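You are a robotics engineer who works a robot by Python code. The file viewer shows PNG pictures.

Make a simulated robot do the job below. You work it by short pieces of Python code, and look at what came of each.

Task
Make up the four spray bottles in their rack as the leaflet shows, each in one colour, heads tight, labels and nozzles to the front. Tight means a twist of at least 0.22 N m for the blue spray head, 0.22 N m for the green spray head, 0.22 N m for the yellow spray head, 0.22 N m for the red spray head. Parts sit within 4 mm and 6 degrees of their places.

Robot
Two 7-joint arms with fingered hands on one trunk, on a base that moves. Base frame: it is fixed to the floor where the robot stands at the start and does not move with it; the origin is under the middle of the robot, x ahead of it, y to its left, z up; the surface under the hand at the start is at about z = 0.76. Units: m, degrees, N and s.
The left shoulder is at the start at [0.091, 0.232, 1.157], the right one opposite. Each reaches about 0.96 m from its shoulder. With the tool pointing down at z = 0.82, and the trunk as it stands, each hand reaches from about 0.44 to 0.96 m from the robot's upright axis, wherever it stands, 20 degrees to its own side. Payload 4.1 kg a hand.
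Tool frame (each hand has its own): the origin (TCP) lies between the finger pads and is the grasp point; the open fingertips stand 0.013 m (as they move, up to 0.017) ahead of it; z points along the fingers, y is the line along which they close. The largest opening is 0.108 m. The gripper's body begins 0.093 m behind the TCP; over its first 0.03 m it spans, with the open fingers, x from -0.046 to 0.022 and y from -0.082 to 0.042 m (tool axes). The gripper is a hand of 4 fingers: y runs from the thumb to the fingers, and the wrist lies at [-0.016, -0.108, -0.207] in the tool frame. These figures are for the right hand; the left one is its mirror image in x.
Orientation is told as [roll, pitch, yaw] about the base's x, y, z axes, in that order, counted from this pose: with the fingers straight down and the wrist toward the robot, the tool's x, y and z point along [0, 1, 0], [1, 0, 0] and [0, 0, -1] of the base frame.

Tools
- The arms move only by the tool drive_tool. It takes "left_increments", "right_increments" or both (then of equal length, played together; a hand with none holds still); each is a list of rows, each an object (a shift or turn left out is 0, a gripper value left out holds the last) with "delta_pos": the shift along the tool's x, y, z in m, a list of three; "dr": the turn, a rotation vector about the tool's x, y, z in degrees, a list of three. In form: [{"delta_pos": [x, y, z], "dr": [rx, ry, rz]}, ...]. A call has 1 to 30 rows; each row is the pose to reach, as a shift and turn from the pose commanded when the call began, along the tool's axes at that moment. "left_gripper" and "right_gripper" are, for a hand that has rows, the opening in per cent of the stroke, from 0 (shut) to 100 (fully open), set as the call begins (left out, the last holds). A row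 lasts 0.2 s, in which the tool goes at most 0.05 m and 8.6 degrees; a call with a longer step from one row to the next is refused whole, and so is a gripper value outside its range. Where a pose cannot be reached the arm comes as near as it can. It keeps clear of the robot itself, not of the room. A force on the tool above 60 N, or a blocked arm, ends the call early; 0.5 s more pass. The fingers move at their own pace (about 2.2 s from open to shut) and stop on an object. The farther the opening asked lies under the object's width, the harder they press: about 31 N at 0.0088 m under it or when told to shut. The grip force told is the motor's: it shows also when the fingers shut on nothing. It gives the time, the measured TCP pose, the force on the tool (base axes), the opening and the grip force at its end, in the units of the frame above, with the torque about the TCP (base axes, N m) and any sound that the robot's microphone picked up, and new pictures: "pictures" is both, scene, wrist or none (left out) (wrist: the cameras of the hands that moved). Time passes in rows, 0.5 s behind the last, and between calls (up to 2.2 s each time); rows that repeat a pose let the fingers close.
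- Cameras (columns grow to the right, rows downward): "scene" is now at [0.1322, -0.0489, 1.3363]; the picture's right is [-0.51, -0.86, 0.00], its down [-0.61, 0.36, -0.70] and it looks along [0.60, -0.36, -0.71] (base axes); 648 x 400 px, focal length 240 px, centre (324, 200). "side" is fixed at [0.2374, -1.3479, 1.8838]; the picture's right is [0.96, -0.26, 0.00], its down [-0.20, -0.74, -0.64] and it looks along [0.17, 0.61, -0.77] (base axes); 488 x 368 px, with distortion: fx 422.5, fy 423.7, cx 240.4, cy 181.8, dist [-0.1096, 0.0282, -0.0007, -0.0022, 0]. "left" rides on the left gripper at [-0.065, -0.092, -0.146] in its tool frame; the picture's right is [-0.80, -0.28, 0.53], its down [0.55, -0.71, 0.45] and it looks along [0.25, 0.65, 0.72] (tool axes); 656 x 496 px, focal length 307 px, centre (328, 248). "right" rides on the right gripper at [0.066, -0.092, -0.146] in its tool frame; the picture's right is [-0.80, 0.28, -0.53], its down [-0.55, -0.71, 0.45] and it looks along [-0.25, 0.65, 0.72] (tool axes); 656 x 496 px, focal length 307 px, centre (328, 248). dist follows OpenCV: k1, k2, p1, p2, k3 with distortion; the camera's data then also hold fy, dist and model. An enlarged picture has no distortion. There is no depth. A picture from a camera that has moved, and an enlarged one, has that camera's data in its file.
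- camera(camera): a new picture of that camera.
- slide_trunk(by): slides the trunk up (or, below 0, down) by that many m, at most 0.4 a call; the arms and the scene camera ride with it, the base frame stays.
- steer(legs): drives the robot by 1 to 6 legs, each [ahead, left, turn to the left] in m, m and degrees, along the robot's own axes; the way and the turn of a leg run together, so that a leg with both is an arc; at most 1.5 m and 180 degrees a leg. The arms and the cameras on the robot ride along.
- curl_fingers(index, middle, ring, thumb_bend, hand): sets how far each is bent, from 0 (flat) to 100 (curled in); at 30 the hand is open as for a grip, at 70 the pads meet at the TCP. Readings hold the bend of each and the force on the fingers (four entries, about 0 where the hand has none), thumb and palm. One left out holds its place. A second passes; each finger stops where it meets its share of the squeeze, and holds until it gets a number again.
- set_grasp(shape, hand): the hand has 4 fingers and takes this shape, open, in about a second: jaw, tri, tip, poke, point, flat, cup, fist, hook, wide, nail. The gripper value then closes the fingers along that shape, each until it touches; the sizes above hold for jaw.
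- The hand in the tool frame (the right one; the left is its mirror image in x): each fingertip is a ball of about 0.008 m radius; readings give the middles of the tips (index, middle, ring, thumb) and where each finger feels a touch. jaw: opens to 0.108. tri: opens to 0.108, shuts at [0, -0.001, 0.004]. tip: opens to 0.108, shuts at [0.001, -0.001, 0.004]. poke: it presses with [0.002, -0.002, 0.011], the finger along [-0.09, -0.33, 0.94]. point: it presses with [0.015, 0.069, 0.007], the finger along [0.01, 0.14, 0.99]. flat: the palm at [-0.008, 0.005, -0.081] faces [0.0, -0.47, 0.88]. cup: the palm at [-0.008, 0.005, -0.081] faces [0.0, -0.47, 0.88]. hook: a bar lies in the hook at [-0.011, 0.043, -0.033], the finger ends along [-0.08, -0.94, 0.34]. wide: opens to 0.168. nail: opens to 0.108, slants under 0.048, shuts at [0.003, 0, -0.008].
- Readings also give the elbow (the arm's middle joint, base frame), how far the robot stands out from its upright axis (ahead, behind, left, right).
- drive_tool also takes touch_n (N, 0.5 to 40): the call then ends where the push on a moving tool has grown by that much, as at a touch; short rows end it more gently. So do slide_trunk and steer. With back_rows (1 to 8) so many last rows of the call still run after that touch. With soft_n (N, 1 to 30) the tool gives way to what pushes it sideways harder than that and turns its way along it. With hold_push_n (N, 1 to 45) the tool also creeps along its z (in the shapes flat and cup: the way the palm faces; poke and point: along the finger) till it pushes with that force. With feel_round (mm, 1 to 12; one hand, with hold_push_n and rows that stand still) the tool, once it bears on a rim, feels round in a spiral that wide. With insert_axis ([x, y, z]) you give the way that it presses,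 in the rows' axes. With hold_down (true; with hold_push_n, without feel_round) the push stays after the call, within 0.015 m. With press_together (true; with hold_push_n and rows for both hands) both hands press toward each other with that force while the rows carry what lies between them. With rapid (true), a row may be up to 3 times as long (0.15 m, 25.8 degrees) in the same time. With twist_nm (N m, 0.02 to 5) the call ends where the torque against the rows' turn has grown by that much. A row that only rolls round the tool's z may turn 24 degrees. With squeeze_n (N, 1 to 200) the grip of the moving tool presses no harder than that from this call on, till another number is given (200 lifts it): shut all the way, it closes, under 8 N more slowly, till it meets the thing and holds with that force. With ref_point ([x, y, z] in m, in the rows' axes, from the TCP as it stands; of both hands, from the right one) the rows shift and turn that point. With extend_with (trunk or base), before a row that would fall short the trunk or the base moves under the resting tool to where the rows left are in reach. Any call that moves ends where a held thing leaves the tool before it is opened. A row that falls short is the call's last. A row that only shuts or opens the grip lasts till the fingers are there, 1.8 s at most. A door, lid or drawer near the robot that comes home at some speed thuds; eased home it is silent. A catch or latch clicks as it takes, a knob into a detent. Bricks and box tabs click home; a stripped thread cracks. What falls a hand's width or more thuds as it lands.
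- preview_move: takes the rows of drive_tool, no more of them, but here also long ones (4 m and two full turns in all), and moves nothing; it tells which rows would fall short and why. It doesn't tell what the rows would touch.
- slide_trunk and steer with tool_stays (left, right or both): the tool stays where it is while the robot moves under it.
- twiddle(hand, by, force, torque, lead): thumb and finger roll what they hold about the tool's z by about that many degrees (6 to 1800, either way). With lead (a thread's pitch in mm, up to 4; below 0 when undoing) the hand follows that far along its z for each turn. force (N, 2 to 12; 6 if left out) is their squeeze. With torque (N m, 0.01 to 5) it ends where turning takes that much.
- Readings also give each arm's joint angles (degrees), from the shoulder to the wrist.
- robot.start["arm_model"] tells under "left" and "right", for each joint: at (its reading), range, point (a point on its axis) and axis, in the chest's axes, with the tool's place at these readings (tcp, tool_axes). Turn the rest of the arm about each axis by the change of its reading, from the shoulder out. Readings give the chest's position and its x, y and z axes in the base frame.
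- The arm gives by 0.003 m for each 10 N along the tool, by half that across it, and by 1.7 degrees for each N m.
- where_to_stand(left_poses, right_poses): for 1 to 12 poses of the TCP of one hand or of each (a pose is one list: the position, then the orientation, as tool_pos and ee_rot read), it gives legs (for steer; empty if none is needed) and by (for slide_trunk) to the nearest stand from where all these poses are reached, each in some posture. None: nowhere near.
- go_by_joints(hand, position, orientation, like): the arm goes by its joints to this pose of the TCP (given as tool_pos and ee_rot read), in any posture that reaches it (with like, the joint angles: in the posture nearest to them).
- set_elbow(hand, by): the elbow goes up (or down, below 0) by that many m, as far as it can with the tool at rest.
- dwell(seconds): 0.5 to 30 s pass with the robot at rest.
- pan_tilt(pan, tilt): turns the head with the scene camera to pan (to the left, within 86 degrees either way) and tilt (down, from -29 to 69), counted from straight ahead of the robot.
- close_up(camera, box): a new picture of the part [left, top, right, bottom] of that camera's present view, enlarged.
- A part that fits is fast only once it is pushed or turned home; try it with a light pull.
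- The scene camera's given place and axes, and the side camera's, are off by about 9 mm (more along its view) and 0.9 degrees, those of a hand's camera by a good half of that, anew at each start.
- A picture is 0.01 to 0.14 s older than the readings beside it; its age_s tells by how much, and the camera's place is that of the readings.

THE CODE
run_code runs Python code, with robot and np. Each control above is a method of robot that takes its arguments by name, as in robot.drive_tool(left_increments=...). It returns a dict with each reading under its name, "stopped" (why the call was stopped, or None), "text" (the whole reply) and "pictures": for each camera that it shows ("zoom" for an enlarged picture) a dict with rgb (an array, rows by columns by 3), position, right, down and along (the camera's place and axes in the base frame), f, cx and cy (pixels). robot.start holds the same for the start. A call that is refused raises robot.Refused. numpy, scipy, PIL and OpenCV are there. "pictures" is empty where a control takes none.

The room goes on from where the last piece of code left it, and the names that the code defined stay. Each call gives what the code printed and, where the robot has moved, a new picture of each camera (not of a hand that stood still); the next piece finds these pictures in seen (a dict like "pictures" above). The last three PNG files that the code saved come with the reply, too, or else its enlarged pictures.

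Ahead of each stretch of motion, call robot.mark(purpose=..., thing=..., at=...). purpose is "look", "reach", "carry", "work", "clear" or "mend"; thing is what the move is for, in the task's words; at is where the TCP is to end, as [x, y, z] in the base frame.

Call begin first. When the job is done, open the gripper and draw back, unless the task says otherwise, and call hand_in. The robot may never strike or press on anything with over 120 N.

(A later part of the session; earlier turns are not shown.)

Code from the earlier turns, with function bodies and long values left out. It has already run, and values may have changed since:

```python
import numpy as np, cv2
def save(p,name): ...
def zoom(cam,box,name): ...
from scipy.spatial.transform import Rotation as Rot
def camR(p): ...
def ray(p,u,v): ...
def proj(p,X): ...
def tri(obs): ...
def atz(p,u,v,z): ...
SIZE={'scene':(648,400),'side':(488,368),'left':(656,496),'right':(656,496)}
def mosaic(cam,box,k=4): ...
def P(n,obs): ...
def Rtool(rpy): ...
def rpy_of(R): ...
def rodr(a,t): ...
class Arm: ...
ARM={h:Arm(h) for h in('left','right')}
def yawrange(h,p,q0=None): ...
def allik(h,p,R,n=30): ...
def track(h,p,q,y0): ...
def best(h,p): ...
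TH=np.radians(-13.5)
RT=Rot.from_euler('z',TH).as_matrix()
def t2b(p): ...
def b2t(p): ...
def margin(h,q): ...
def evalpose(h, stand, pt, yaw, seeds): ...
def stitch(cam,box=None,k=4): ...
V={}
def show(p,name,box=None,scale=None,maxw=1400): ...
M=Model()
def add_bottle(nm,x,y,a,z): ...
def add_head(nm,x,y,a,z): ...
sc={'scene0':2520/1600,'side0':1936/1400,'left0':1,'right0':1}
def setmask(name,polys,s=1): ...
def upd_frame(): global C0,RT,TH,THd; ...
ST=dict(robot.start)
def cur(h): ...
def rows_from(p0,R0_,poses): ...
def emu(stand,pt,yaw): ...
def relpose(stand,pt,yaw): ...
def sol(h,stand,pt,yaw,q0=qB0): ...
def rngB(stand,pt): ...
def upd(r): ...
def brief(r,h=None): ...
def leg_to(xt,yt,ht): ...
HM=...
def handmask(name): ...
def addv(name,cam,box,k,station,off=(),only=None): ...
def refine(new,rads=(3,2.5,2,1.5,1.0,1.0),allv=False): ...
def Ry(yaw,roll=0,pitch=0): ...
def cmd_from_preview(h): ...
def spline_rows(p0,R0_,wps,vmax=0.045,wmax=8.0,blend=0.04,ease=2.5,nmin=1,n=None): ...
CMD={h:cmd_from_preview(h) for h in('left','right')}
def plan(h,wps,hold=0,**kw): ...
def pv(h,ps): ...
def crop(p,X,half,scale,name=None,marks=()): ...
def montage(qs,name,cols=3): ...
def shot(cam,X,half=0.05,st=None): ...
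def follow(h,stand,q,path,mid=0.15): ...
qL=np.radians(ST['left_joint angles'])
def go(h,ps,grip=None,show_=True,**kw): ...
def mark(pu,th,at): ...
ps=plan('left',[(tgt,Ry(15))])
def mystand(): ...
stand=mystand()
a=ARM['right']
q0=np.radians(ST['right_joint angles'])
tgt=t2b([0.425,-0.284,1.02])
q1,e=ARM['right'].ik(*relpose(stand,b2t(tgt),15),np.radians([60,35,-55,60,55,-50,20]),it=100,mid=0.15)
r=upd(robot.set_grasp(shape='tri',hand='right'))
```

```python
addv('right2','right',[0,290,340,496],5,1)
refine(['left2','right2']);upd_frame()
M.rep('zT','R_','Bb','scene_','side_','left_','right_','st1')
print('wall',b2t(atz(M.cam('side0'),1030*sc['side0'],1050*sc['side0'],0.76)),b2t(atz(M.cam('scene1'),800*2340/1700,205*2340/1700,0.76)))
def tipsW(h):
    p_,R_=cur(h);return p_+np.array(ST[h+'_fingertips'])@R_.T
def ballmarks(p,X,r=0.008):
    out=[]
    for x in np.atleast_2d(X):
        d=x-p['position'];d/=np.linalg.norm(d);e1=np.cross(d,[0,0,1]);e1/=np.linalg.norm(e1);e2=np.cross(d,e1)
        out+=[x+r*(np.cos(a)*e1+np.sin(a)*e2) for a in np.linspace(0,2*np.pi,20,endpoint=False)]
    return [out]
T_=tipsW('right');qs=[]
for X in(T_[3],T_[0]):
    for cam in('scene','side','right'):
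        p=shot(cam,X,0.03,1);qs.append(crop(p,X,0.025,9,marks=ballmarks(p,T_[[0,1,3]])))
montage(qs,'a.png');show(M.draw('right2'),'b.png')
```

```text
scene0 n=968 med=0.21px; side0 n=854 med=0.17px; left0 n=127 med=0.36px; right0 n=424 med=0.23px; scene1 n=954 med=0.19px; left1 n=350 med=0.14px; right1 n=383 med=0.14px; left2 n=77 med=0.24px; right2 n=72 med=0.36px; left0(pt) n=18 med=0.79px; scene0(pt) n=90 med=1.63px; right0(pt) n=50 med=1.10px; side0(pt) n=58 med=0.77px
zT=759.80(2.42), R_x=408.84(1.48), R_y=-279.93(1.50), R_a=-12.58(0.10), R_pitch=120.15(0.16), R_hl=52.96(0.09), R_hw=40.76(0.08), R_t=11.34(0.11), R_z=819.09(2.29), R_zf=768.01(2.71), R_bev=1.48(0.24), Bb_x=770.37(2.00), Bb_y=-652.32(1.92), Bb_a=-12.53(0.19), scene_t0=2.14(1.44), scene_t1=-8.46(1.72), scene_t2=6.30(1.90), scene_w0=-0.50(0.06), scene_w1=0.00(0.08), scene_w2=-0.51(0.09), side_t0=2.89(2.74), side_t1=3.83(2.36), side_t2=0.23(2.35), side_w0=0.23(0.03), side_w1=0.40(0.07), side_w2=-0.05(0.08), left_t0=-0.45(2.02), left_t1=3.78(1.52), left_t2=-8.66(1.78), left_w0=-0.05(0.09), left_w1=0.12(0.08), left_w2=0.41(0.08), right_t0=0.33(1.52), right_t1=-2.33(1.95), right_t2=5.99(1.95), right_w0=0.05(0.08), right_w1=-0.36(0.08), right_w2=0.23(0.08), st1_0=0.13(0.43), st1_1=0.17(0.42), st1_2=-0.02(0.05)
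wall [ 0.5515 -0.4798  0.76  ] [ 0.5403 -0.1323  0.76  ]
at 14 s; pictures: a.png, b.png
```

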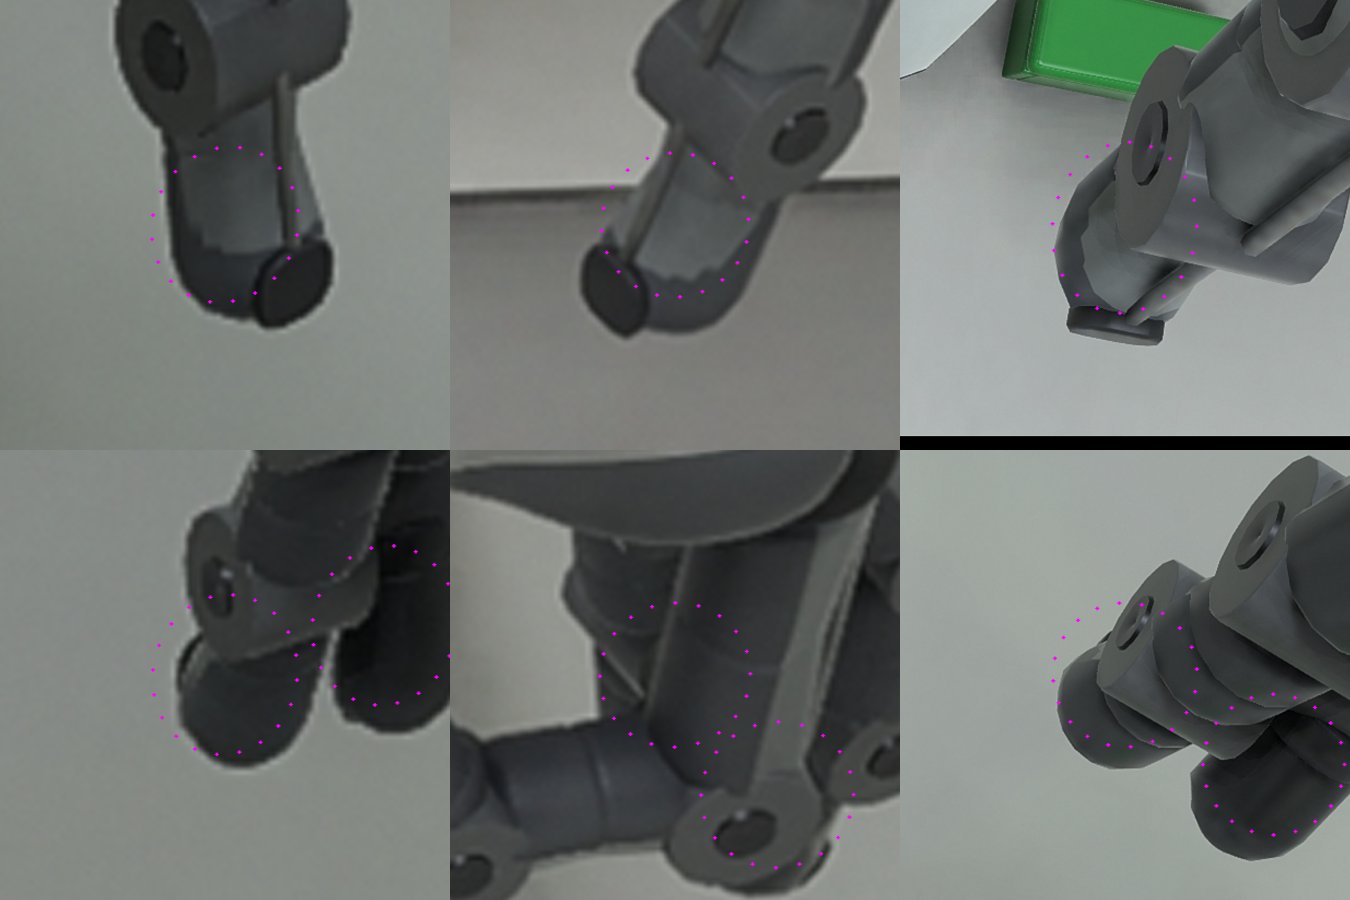

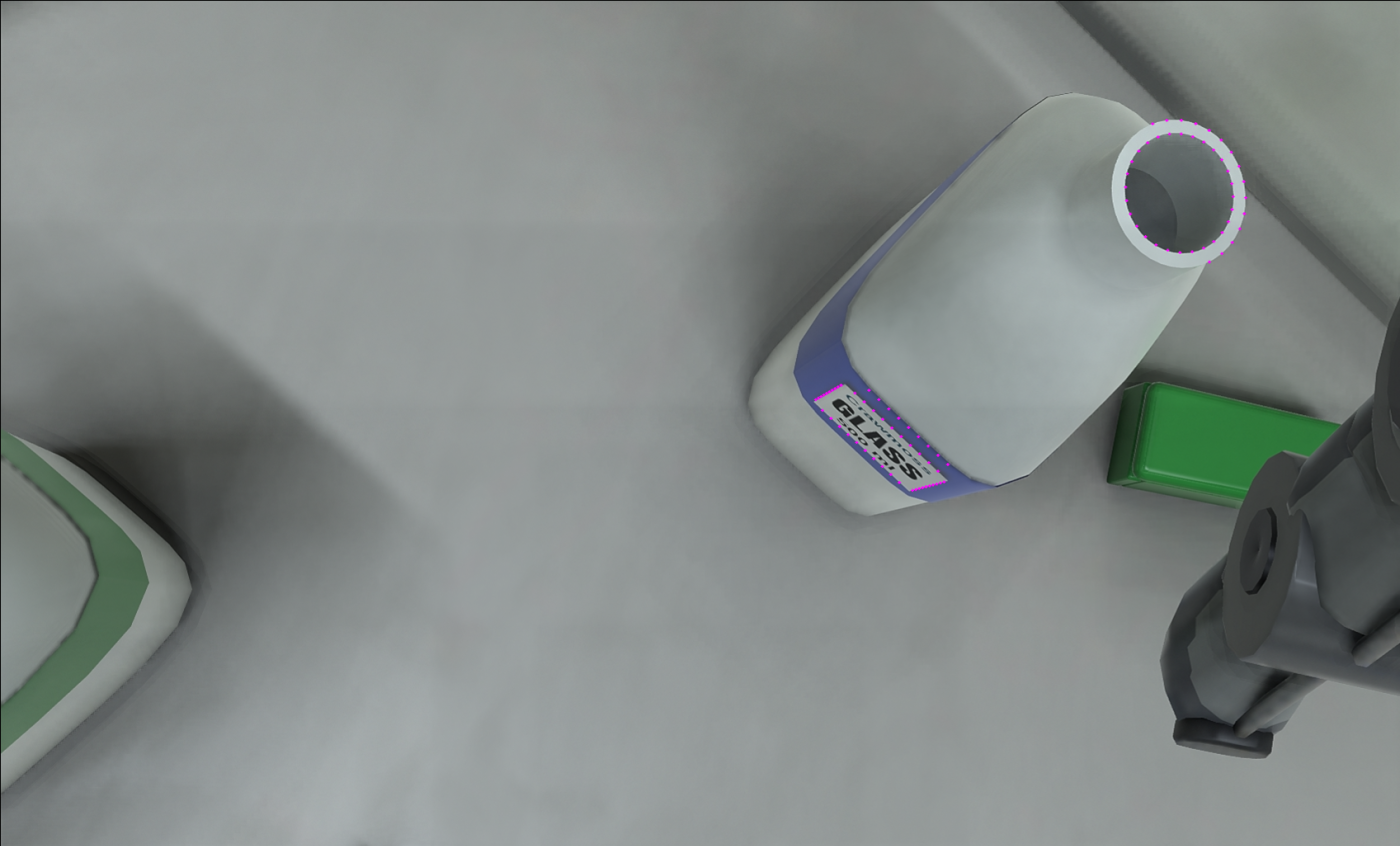

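```python
def tipinfo(h):print(' tips',ST[h+'_fingertips'],'ff',ST[h+'_finger forces'],'bend',ST[h+'_bend'])
Xb=M.X('Bb');tgt=Xb-[0,0,0.004]+RT@[0.0005,-0.0005,0]
ps=plan('right',[(tgt+[0,0,0.03],Ry(15)),(tgt,Ry(15))],vmax=0.03,blend=0.02)
if pv('right',ps):
    mark('reach','blue bottle',tgt);r=go('right',ps,grip=55);tipinfo('right')
    p=shot('right',Xb,0.05,1);show(p,'a.png')
```

```text
6 rows: every row is in reach
t=16.1 stopped=None
 right T=[ 0.4357 -0.2858  0.9428] rpy'=[ 0.  -0.1 15.2] F=[0.9, -0.3, -1.1] Tq=[0.04, 0.03, 0.0] w=0.0598 g=0.0 q=[ 63.  35. -52.  59.  56. -54.  18.]
 right joints allow a turn about the tool's z of: [70.0, -20.0]
 err mm [ 1.2 -0.6 -0.5] deg [ 0.03 -0.1   0.18]
 tips [[0.0087, 0.0371, 0.0044], [-0.0099, 0.0372, 0.0046], [-0.0266, -0.0076, -0.059], [-0.0038, -0.0376, 0.003]] ff [0.0, 0.1, 0.0, 0.0, 0.1, 0.1] bend [48.0, 48.0, 95.0, 48.0]
at 16 s; pictures: scene, right, side, a.png
```

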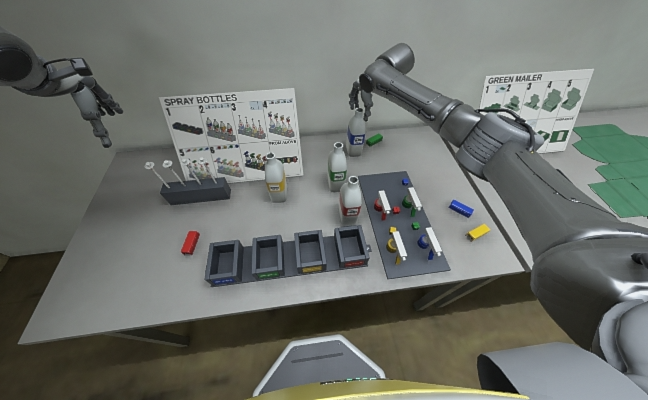

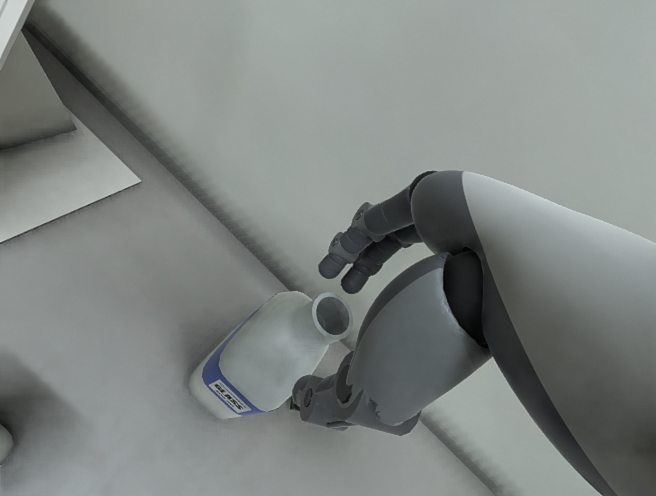

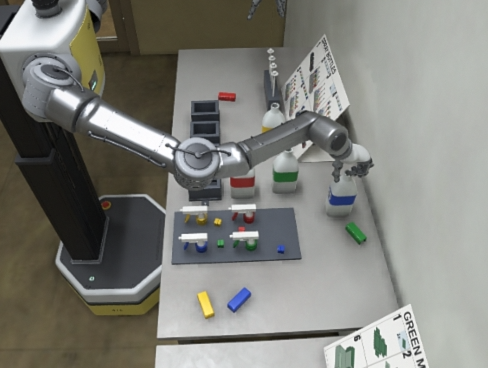

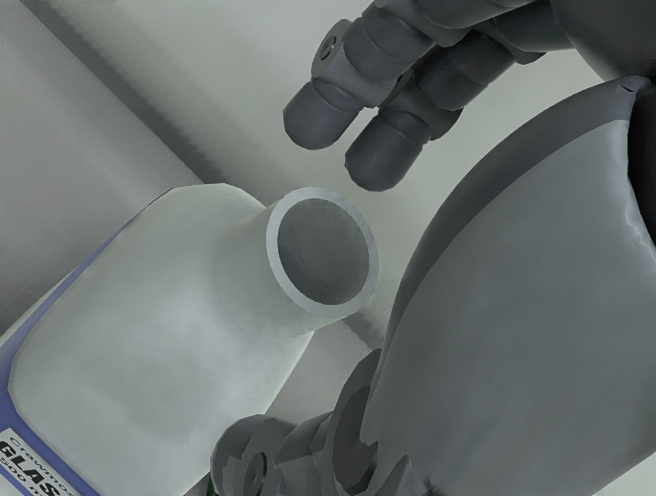

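```python
r=go('right',[CMD['right']],grip=0,squeeze_n=18);tipinfo('right');print(r['text'])
```

```text
t=18.2 stopped=None
 right T=[ 0.436  -0.2858  0.9429] rpy'=[ 0.  -0.2 15.2] F=[0.2, 0.5, -0.3] Tq=[0.0, 0.0, 0.0] w=0.017 g=11.9 q=[ 63.  35. -52.  59.  56. -54.  18.]
 left_mean force: [0.11, -0.06, -0.02]
 right_mean force: [0.09, 0.01, 0.23]
 right_touch: [[0.0096, 0.009, 0.004], [-0.0062, 0.0063, 0.0039], None, [0.0003, -0.0148, 0.0037]]
 right joints allow a turn about the tool's z of: [70.0, -20.0]
 err mm [ 1.5 -0.6 -0.4] deg [ 0.05 -0.19  0.18]
 tips [[0.01, 0.0137, 0.0042], [-0.0104, 0.012, 0.0034], [-0.0266, -0.0082, -0.0604], [-0.0003, -0.0211, 0.0033]] ff [4.9, 2.1, 0.0, 0.0, 7.2, 0.0] bend [65.0, 67.0, 96.0, 61.0]
t: 18.2
left_tool_pos: [0.7211, 0.0209, 1.0961]
left_ee_rot: [-0.1, 0.0, 2.3]
left_wrist_force: [0.0, -0.2, -0.7]
left_mean force: [0.11, -0.06, -0.02]
left_torque: [-0.03, 0.04, 0.01]
left_width: 0.1074
left_gripper_force: 0.1
left_shape: jaw
left_bend: [30.0, 30.0, 30.0, 30.0]
left_finger forces: [0.0, 0.1, 0.0, 0.0, 0.0, 0.0]
left_fingertips: [[-0.009, 0.0605, 0.0045], [0.0102, 0.0621, 0.0043], [0.0275, 0.0613, 0.0002], [0.0082, -0.0615, 0.0019]]
left_joint angles: [79.6, 83.7, -76.7, 93.5, -106.2, 59.8, -129.8]
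left_elbow: [0.369, 0.2624, 1.3514]
right_tool_pos: [0.7721, -0.6538, 0.9429]
right_ee_rot: [0.0, -0.2, 2.6]
right_wrist_force: [0.2, 0.5, -0.3]
right_mean force: [0.09, 0.01, 0.23]
right_torque: [0.0, 0.0, 0.0]
right_width: 0.017
right_gripper_force: 11.9
right_shape: tri
right_bend: [65.0, 67.0, 96.0, 61.0]
right_finger forces: [4.9, 2.1, 0.0, 0.0, 7.2, 0.0]
right_fingertips: [[0.01, 0.0137, 0.0042], [-0.0104, 0.012, 0.0034], [-0.0266, -0.0082, -0.0604], [-0.0003, -0.0211, 0.0033]]
right_touch: [[0.0096, 0.009, 0.004], [-0.0062, 0.0063, 0.0039], -, [0.0003, -0.0148, 0.0037]]
right_joint angles: [62.9, 34.8, -52.0, 58.6, 56.5, -54.1, 18.5]
right_elbow: [0.3142, -0.6834, 1.1517]
right joints allow a turn about the tool's z of: [70.0, -20.0]
trunk travel left (down, up): [-0.768, 0.172]
robot x, y, heading: [-0.0223, -0.2295, -12.9]
stands out: [0.925, 0.289, 0.643, 0.449]
chest position: [-0.0142, -0.2282, 1.2601]
chest axes: [[0.9745, -0.2242, -0.0049], [0.2242, 0.9745, -0.0009], [0.0049, -0.0002, 1.0]]
head pan, tilt: [-7.9, 53.9]
at 18 s; pictures: scene, right, side
```

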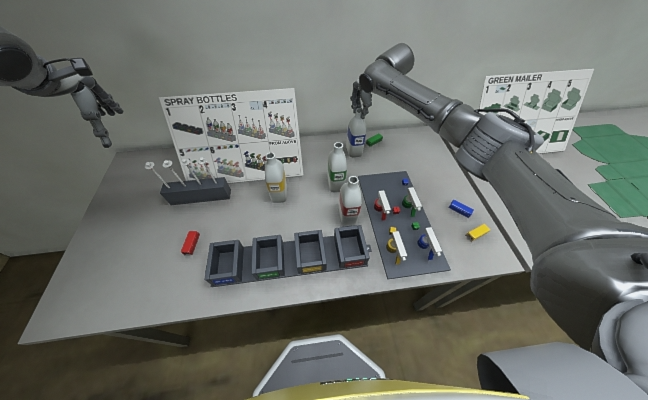

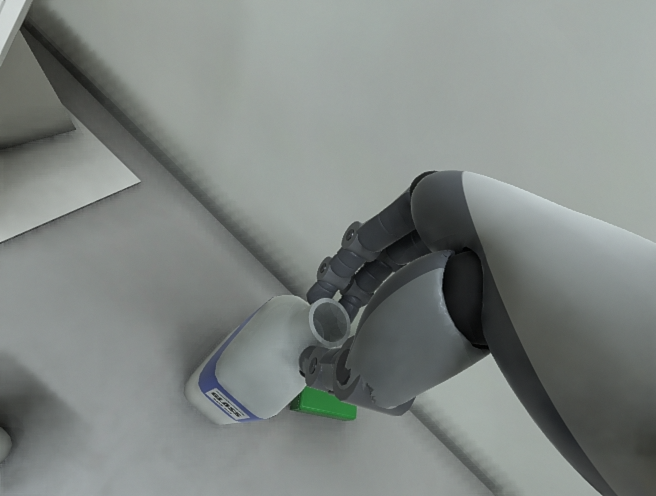

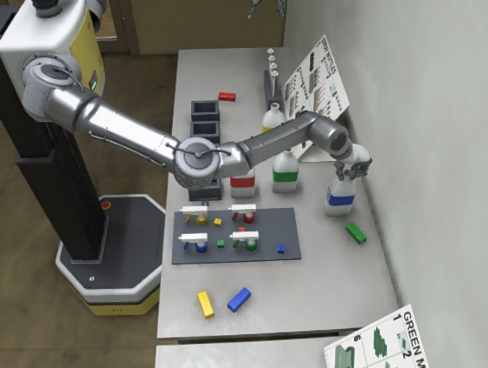

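```python
pk=[M.X('pk%d'%i) for i in range(4)]
tgt=pk[0].copy();tgt[2]=1.022;tgt+=RT@[0.002,0.002,0]
ps=plan('right',[(t2b([0.43,-0.283,1.17]),Ry(15)),(t2b([0.11,0.06,1.17]),Ry(15)),(tgt+[0,0,0.06],Ry(15)),(tgt,Ry(15))],blend=[0.07,0.06,0.03,0])
for p_,_ in ps:print(b2t(p_))
if pv('right',ps):
    mark('carry','blue bottle',tgt);r=go('right',ps);tipinfo('right')
```

```text
[ 0.4343 -0.2851  0.9513]
[ 0.4338 -0.2849  0.975 ]
[ 0.4331 -0.2845  1.0145]
[ 0.4322 -0.2841  1.0595]
[ 0.4312 -0.2836  1.1045]
[ 0.4219 -0.274   1.1467]
[ 0.3957 -0.2462  1.1684]
[ 0.365  -0.2134  1.17  ]
[ 0.3343 -0.1805  1.17  ]
[ 0.3036 -0.1476  1.17  ]
[ 0.2729 -0.1147  1.17  ]
[ 0.2422 -0.0818  1.17  ]
[ 0.2115 -0.0488  1.17  ]
[ 0.1809 -0.0159  1.17  ]
[0.1502 0.017  1.17  ]
[0.1198 0.0498 1.1656]
[0.0909 0.0817 1.1528]
[0.0642 0.1118 1.1327]
[0.038  0.1415 1.1113]
[0.0123 0.1706 1.0887]
[0.002  0.1822 1.0537]
[0.002  0.1822 1.0299]
[0.002  0.1822 1.022 ]
23 rows: every row is in reach
t=24.1 stopped=None
 right T=[0.0034 0.1813 1.0233] rpy'=[-0.1  0.1 15.2] F=[-0.6, 0.6, -0.1] Tq=[0.02, -0.01, -0.01] w=0.0145 g=17.8 q=[ 93.   7. -87. 116.  49. -93. 116.]
 right_touch: [[0.0092, 0.01, 0.0041], [-0.0073, 0.0058, 0.0041], None, [-0.0004, -0.014, 0.0032]]
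 right joints allow a turn about the tool's z of: [70.0, -80.0]
 err mm [ 1.4 -0.9  1.3] deg [-0.12  0.07  0.18]
 tips [[0.0098, 0.0136, 0.0049], [-0.0099, 0.0113, 0.004], [-0.0272, -0.0041, -0.0705], [-0.0014, -0.0191, 0.0022]] ff [11.9, 5.1, 0.0, 0.1, 16.4, 0.0] bend [65.0, 68.0, 100.0, 61.0]
at 24 s; pictures: scene, right, side
```

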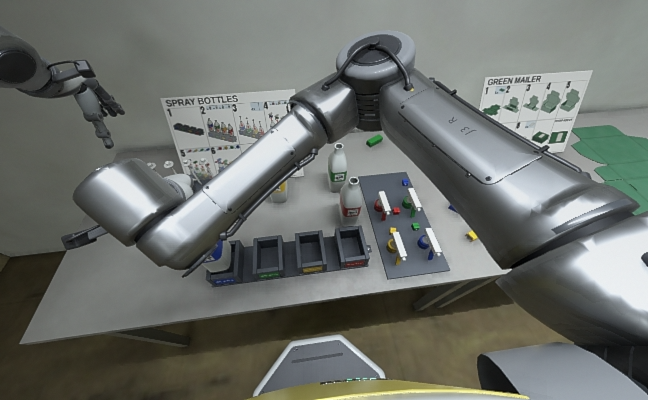

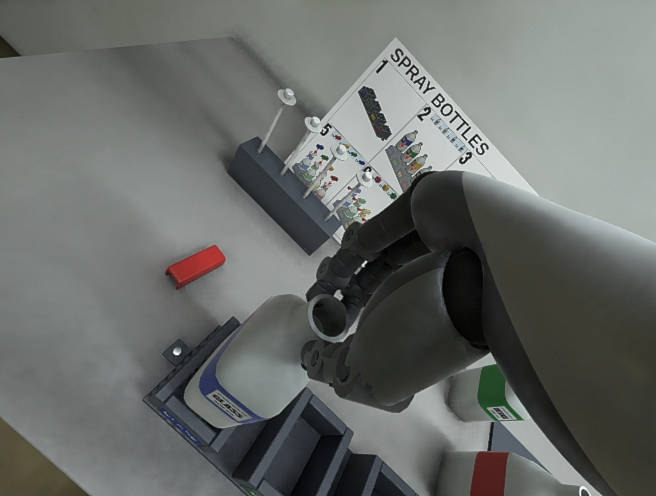

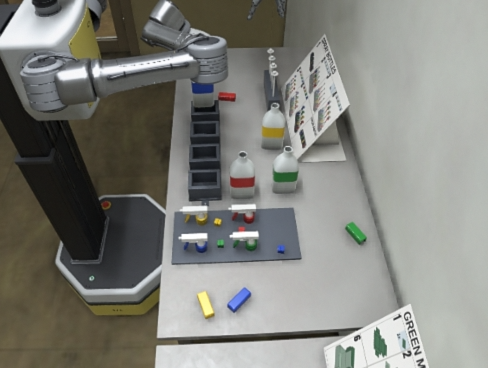

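```python
def G_bottle():
    G=Model();fr=G.frame(0,0,0,0);g=lambda n:M['B_'+n]
    G.circ('o.o',fr,[0,0,g('zM')],g('rO'),'far');G.circ('o.i',fr,[0,0,g('zM')],g('rI'))
    BL,BW,lw=g('hl'),g('hw'),g('lw')
    for z_ in(g('lz0'),g('lz1')):G.seg('o.lab',fr,[-BL,-lw,z_],[-BL,lw,z_],(-1,0,0))
    for sy in(-1,1):
        G.seg('o.lab',fr,[-BL,sy*lw,g('lz0')],[-BL,sy*lw,g('lz1')],(-1,0,0))
        for z_ in(g('bz0'),g('bz1')):G.seg('o.band',fr,[-0.027,sy*BW,z_],[0.027,sy*BW,z_],(0,sy,0))
    for z_ in(g('bz0'),g('bz1')):
        for sx in(-1,1):G.seg('o.band',fr,[sx*BL,-0.014,z_],[sx*BL,0.014,z_],(sx,0,0))
    return G
def tolocal(p,t,R):
    q=dict(p);q['position']=R.T@(p['position']-t)
    for k in('right','down','along'):q[k]=R.T@p[k]
    return q
def fit6(G,views,t,R,sp=0.004,sr=3.0,rads=(3,2.5,2,1.5,1,1,0.7),piv=(0,0,0),name=None,half=0.06,scale=4,thr=3.0,step=0.003,ctr=None):
    t0_,R0_=t.copy(),R.copy();piv=np.array(piv,float);sp=np.broadcast_to(sp,3);sr=np.radians(np.broadcast_to(sr,3));x=np.zeros(6)
    def pose(x):
        R=Rot.from_rotvec(RT@x[3:]).as_matrix()@R0_;return t0_+R0_@piv+RT@x[:3]-R@piv,R
    for i,p in enumerate(views):
        G.addview('v%d'%i,p,0);G.views['v%d'%i].pop('mask',None)
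        if 'mask' in p:G.views['v%d'%i]['mask']=p['mask']
    for rad in rads:
        t,R=pose(x);obs=[]
        for i,p in enumerate(views):
            k='v%d'%i;G.views[k]['p']=tolocal(p,t,R);G.eobs.pop(k,None);G.measure(k,rad,thr,step)
            if k in G.eobs:e=G.eobs[k];obs.append((p,G.world(e['A'],e['F'])[0],e))
        def f(x):
            t,R=pose(x);return np.concatenate([((proj(p,L@R.T+t)-e['x'])*e['n']).sum(1)/e['sig'] for p,L,e in obs])
        for it in range(4):
            r=f(x);J=np.stack([(f(x+1e-6*np.eye(6)[i])-r)/1e-6 for i in range(6)],1);w=0.3/(1+(r/(1.5*max(1,rad)))**2);pr=1/np.r_[sp,sr]**2
            H=(J*w[:,None]).T@J+np.diag(pr);x=x-np.linalg.solve(H,J.T@(w*r)+pr*x)
    t,R=pose(x);sd=np.sqrt(np.diag(np.linalg.inv(H)))
    print(' fit n',[len(o[1]) for o in obs],'med %.2f'%np.median(abs(r)),'shift mm',(x[:3]*1000).round(1),'rot',np.degrees(x[3:]).round(1),'sd',(sd[:3]*1000).round(1),np.degrees(sd[3:]).round(1))
    if name:
        qs=[]
        for i,p in enumerate(views):
            k='v%d'%i;G.views[k]['p']=tolocal(p,t,R);S_=G.samples(k,0.002)
            qs.append(crop(p,t+R@(piv if ctr is None else np.array(ctr)),half,scale,marks=[S_['X']@R.T+t] if S_ else []))
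        montage(qs,name,cols=min(3,len(qs)))
    return t,R
def big(cam,X,half,k=5,st=1):
    p=M.fix(robot.camera(camera=cam)['pictures'][cam],cam,st);u,v=proj(p,np.array(X,float));z=(np.array(X)-p['position'])@p['along'];h=half*p['f']/z
    if cam=='side':
        x,y=(u-p['cx'])/p['f'],(v-p['cy'])/p['fy'];r2=x*x+y*y;kk=1-0.1096*r2+0.0282*r2*r2;u,v=p['cx']+x*kk*p['f'],p['cy']+y*kk*p['fy']
    W,H=SIZE[cam];hw=max(h,W/k*0.45);hh=max(h,H/k*0.45)
    q=stitch(cam,[int(u-hw),int(v-hh),int(u+hw),int(v+hh)],k);o=M.fix(q,cam,st);o['raw']=q;return o
def eul(R):return Rot.from_matrix(RT.T@R).as_euler('xyz',degrees=True).round(2)
addv('right3','right',[120,80,420,496],3,1,off=('Bb',))
setmask('right3',[(np.array(pl,float)-[328,248])*V['right3']['f']/306.8+[V['right3']['cx'],V['right3']['cy']] for pl in(HM['right'],[(180,395),(200,350),(270,290),(310,285),(350,215),(400,300),(330,390),(270,425),(215,432)])])
refine(['right3']);M.rep('zT','R_','scene_','right_','right3')
pT,RTo=cur('right');t=pT+RTo@[0.0015,-0.0025,-0.005]-[0,0,M['B_zM']]
vs=[M.cam('right3'),big('scene',t+[0,0,0.06],0.08,6),big('side',t+[0,0,0.06],0.08,6)]
tb,Rb=fit6(G_bottle(),vs,t,RT,piv=(0,0,0.18),name='a.png',half=0.11,scale=2.5,ctr=(0,0,0.08))
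print('bottom',b2t(tb),eul(Rb),'mouth in tool',RTo.T@(tb+Rb@[0,0,M['B_zM']]-pT),'pocket',b2t(M.X('pk0')))
show(M.draw('right3'),'b.png')
```

```text
scene0 n=968 med=0.21px; side0 n=854 med=0.16px; left0 n=127 med=0.37px; right0 n=424 med=0.24px; scene1 n=954 med=0.20px; left1 n=350 med=0.13px; right1 n=383 med=0.14px; left2 n=77 med=0.22px; right2 n=72 med=0.35px; right3 n=191 med=0.29px; left0(pt) n=18 med=0.79px; scene0(pt) n=90 med=1.63px; right0(pt) n=50 med=1.14px; side0(pt) n=58 med=0.77px
zT=760.15(2.33), R_x=408.95(1.40), R_y=-279.56(1.42), R_a=-12.56(0.07), R_pitch=120.11(0.11), R_hl=52.92(0.08), R_hw=40.71(0.07), R_t=11.27(0.10), R_z=819.43(2.21), R_zf=768.17(2.63), R_bev=1.44(0.22), scene_t0=1.84(1.41), scene_t1=-8.59(1.71), scene_t2=6.25(1.90), scene_w0=-0.50(0.06), scene_w1=-0.01(0.07), scene_w2=-0.53(0.07), right_t0=0.18(1.46), right_t1=-2.71(1.82), right_t2=5.84(1.86), right_w0=0.10(0.06), right_w1=-0.40(0.06), right_w2=0.23(0.06), right3_t0=-0.00(0.28), right3_t1=-0.07(0.28), right3_t2=-0.08(0.26), right3_w0=0.10(0.06), right3_w1=-0.07(0.06), right3_w2=0.03(0.05)
 fit n [76, 57, 35] med 0.43 shift mm [-0.9  2.1 -0.1] rot [-0.6  0.6  2.9] sd [0.2 0.1 0.2] [0.1 0.1 0.3]
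bottom [-0.0019  0.1823  0.8407] [-0.6   0.57  2.85] mouth in tool [ 0.0038 -0.0027 -0.0049] pocket [-0.      0.1806  0.7682]
at 24 s; pictures: a.png, b.png
```

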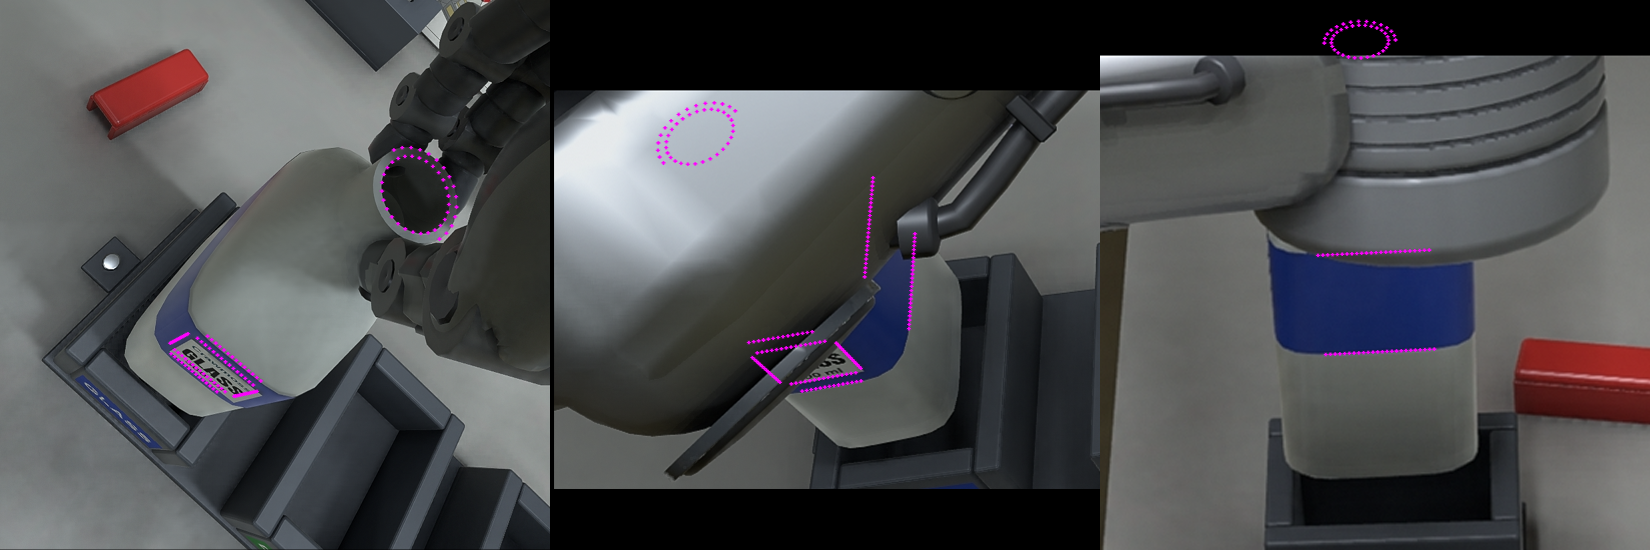

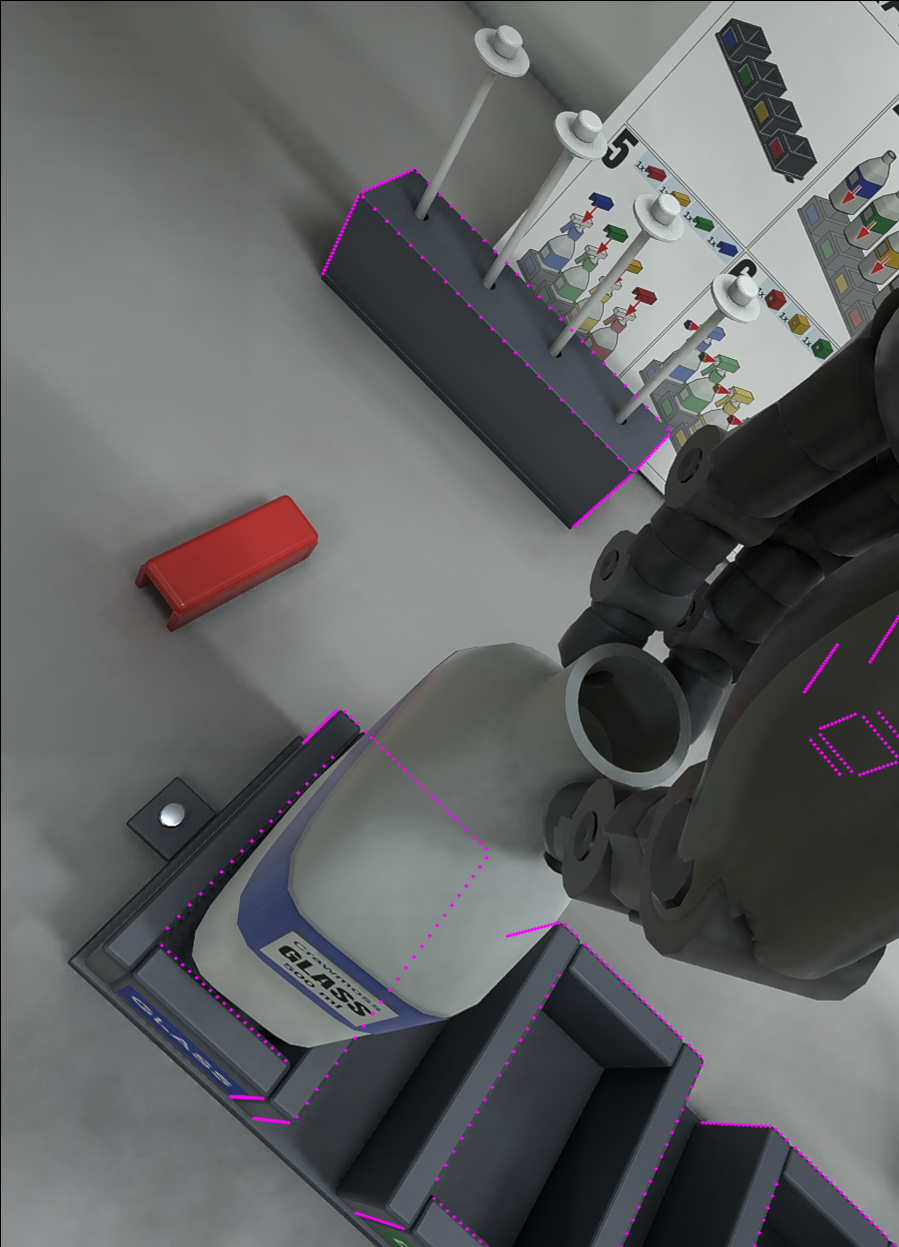

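```python
def carry_pose(h,t,R,tg,Rg,base=None):
    pc,Rc=base or CMD[h];D=Rg@R.T;return np.array(tg)+D@(pc-t),D@Rc
pk0=M.X('pk0');base=CMD['right']
def at(z,pkp):return carry_pose('right',tb,Rb,[pkp[0],pkp[1],z],RT,base)
ps=[at(0.833,pk0),at(0.826,pk0)]+[at(z,pk0) for z in np.linspace(0.82,0.762,7)]
mark('carry','blue bottle',ps[-1][0])
r=go('right',ps,touch_n=4);tipinfo('right')
print('bottle bottom z now',tb[2]+ST['right_tool_pos'][2]-pT[2])
```

```text
t=27.9 stopped=stopped in row 9 (right hand): the force on the tool changed by as much as was asked; the commanded pose now lies on the row's line, as far along as the tool got
 right T=[0.0034 0.1776 0.9488] rpy'=[ 0.6 -0.7 12. ] F=[0.1, -0.8, 1.2] Tq=[-0.01, -0.02, -0.01] w=0.0146 g=18.3 q=[ 88.   4. -95. 113.  42. -91. 121.]
 right_touch: [[0.0088, 0.01, 0.0033], [-0.0063, 0.0059, 0.0039], None, [0.0, -0.0145, 0.0031]]
 right joints allow a turn about the tool's z of: [60.0, -110.0]
 stopped in row 9 (right hand): the force on the tool changed by as much as was asked; the commanded pose now lies on the row's line, as far along as the tool got
 err mm [ 1.4 -0.8  5.5] deg [ 0.13  0.01 -0.16]
 tips [[0.0095, 0.0144, 0.004], [-0.0087, 0.0106, 0.0039], [-0.0272, -0.0041, -0.0705], [-0.0014, -0.0191, 0.0022]] ff [11.8, 5.5, 0.0, 0.0, 16.3, 0.0] bend [65.0, 68.0, 100.0, 61.0]
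bottle bottom z now 0.7662404559433895
at 28 s; pictures: scene, right, side
```

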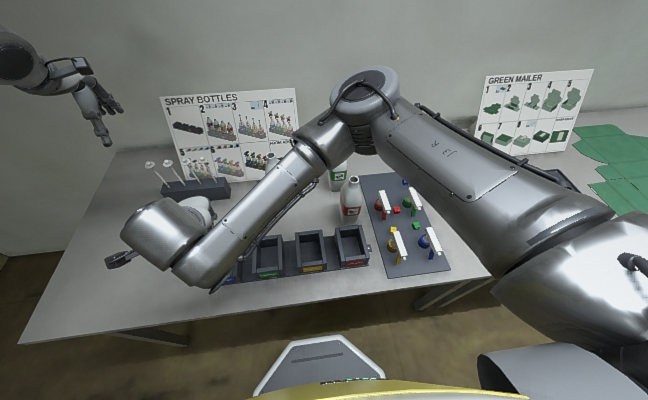

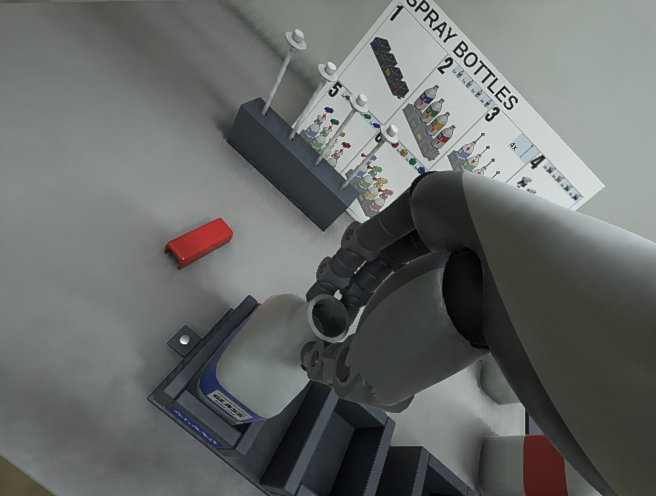

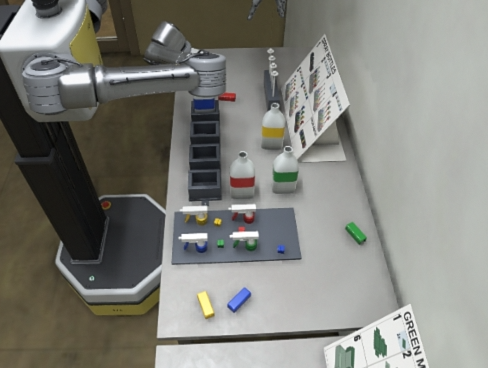

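```python
M.extra.append((M.p('R_zf')-M.p('zT'),0.006,0.0003))
def release_up(h,dz=0.05,grip=55,wps=(),hold=2,**kw):
    p0,R0_=CMD[h];ps=[CMD[h]]*hold+plan(h,[(p0+[0,0,dz],R0_)]+list(wps),**kw);return ps
ps=release_up('right',0.07);mark('clear','blue bottle',ps[-1][0]);r=go('right',ps,grip=55)
Xg=M.X('Bg');mark('reach','green bottle',Xg-[0,0,0.004])
lg=leg_to(-0.515,-0.04,0);lg[2]=0;print(lg)
r=upd(robot.steer(legs=[lg]));brief(r);print(r['robot x, y, heading'],b2t(r['chest position']))
CMD['right']=cmd_from_preview('right')
tgt=Xg+[0,0,0.05]
ps=plan('right',[(t2b([0.2,-0.13,1.04]),Ry(50)),(tgt,Ry(60))],blend=0.06)
if pv('right',ps):r=go('right',ps)
```

```text
t=31.1 stopped=None
 right T=[0.0031 0.1775 1.0199] rpy'=[ 0.6 -0.7 11.9] F=[-0.4, -0.1, 0.5] Tq=[0.0, 0.04, 0.01] w=0.0585 g=0.1 q=[ 93.   7. -87. 117.  49. -95. 119.]
 right joints allow a turn about the tool's z of: [60.0, -80.0]
 err mm [ 1.  -0.9  1.2] deg [ 0.15  0.04 -0.26]
[-0.08324306848035083, 0.004476501236523068, 0]
t=32.8 stopped=None
 left T=[0.1547 0.3668 1.0961] rpy'=[-0.1  0.  14.9] F=[-0.3, -0.3, 0.7] Tq=[0.04, 0.02, -0.03] w=0.1074 g=0.0 q=[  80.   83.  -77.   93. -106.   60. -130.]
 right T=[-0.0817  0.1815  1.0191] rpy'=[ 0.6 -0.7 12. ] F=[-0.3, -0.3, -0.1] Tq=[-0.02, 0.03, -0.01] w=0.0585 g=0.0 q=[ 93.   7. -87. 117.  49. -95. 119.]
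[-0.1064, -0.2032, -12.6] [-0.5116 -0.0332  1.2584]
14 rows: every row is in reach
t=36.4 stopped=None
 right T=[ 0.2667 -0.1799  0.9979] rpy'=[-0.1  0.1 60.1] F=[0.0, 0.5, -0.6] Tq=[-0.02, -0.03, -0.01] w=0.0585 g=0.1 q=[ 82.  46. -82.  74. 108. -44. -23.]
 right joints allow a turn about the tool's z of: [10.0, -30.0]
 err mm [0.6 1.2 0.3] deg [-0.14 -0.04  0.08]
at 36 s; pictures: scene, right, left, side
```

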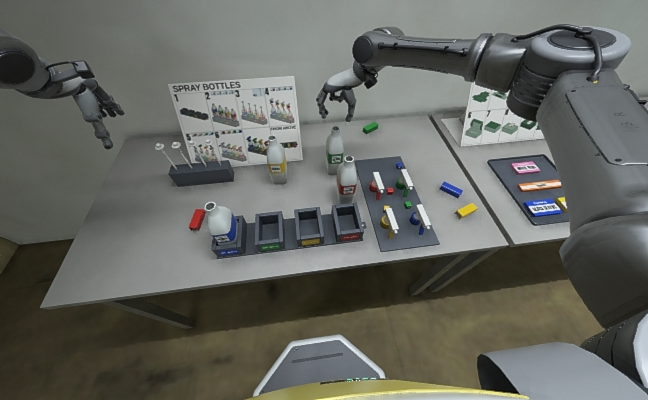

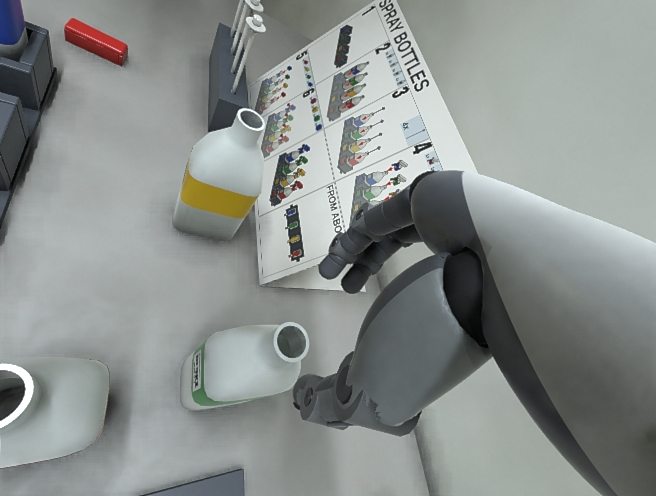

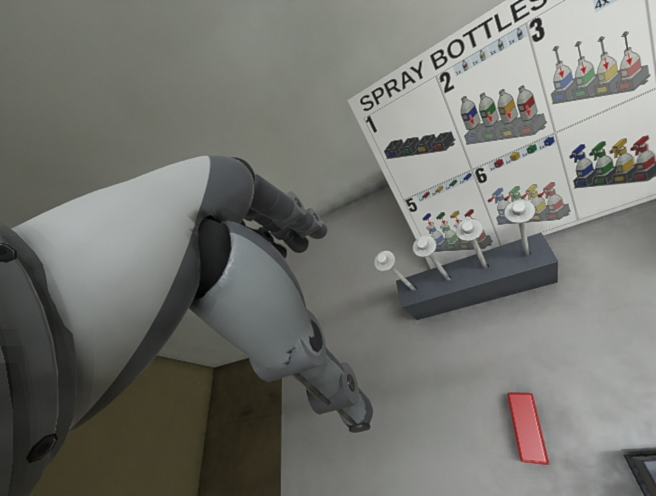

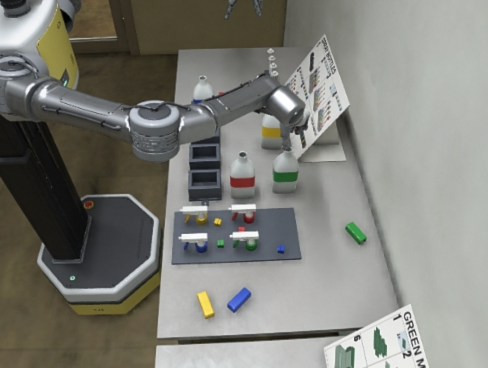

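```python
GONE=['Bb'];STN=2
def newobj(pre):
    for v in M.views.values():v['off']=tuple(v['off'])+(pre,)
HM['right']=[(316,262),(335,232),(366,200),(430,166),(656,220),(656,496),(590,496),(495,360),(470,378),(418,440),(330,440),(310,478),(280,474),(277,440),(290,380),(335,360),(358,320),(368,290),(345,298)]
def addv(name,cam,box,k,extra_off=(),polys=()):
    V[name]=stitch(cam,box,k);M.addview(name,V[name],STN,tuple(GONE)+tuple(extra_off));p=V[name]
    f0,c0=(306.8,[328,248]) if cam in HM else ((239.7,[324,200]) if cam=='scene' else (422.5,[240.4,181.8]))
    pls=([HM[cam]] if cam in HM else [])+list(polys)
    if pls:setmask(name,[(np.array(pl,float)-c0)/f0*p['f']+[p['cx'],p['cy']] for pl in pls])
add_bottle('Pb',*M.X('pk0')[:2],TH,M.p('R_zf'));newobj('Pb')
addv('scene2','scene',[150,110,490,270],6)
addv('right4','right',[0,0,330,496],3)
addv('left3','left',[360,180,656,496],3)
for nm in('st1','st2'):
    for i,s in enumerate((0.001,0.001,np.radians(0.1))):M.sig[M.names['%s_%d'%(nm,i)]]=s
refine(['scene2','right4','left3']);upd_frame()
M.rep('zT','R_','scene_','right_','left_','right4','st1','st2','Pb')
print(b2t(M.X('Pb')),b2t(M.X('Bg')))
show(M.draw('right4'),'a.png',maxw=1100);show(M.draw('scene2'),'b.png',maxw=1600)
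```

```text
scene0 n=968 med=0.21px; side0 n=854 med=0.17px; left0 n=127 med=0.37px; right0 n=424 med=0.25px; scene1 n=954 med=0.18px; left1 n=350 med=0.13px; right1 n=383 med=0.13px; left2 n=77 med=0.22px; right2 n=72 med=0.36px; right3 n=191 med=0.31px; scene2 n=916 med=0.21px; right4 n=265 med=0.23px; left3 n=92 med=0.32px; left0(pt) n=18 med=0.83px; scene0(pt) n=90 med=1.64px; right0(pt) n=50 med=1.16px; side0(pt) n=58 med=0.77px
zT=760.61(2.14), R_x=411.93(0.70), R_y=-279.30(0.73), R_a=-12.51(0.06), R_pitch=120.19(0.09), R_hl=52.95(0.07), R_hw=40.71(0.06), R_t=11.23(0.09), R_z=819.68(2.04), R_zf=766.79(2.15), R_bev=1.42(0.21), scene_t0=0.57(0.78), scene_t1=-10.74(1.38), scene_t2=7.11(1.68), scene_w0=-0.49(0.05), scene_w1=-0.04(0.06), scene_w2=-0.57(0.06), left_t0=-2.68(1.27), left_t1=1.97(1.11), left_t2=-6.85(1.55), left_w0=-0.04(0.07), left_w1=0.14(0.06), left_w2=0.34(0.06), right_t0=1.11(1.21), right_t1=-5.35(1.10), right_t2=7.28(1.55), right_w0=0.11(0.05), right_w1=-0.42(0.05), right_w2=0.21(0.05), st1_0=0.14(0.30), st1_1=0.14(0.32), st1_2=0.02(0.04), Pb_x=452.12(0.75), Pb_y=-102.58(0.74), Pb_a=-11.42(0.34), st2_0=0.00(0.44), st2_1=0.06(0.44), st2_2=-0.04(0.05), right4_t0=-0.16(0.27), right4_t1=-0.09(0.28), right4_t2=0.04(0.26), right4_w0=-0.02(0.05), right4_w1=-0.03(0.05), right4_w2=0.02(0.05)
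[0.001  0.1812 0.9541] [ 0.2662 -0.1817  0.948 ]
at 36 s; pictures: a.png, b.png
```

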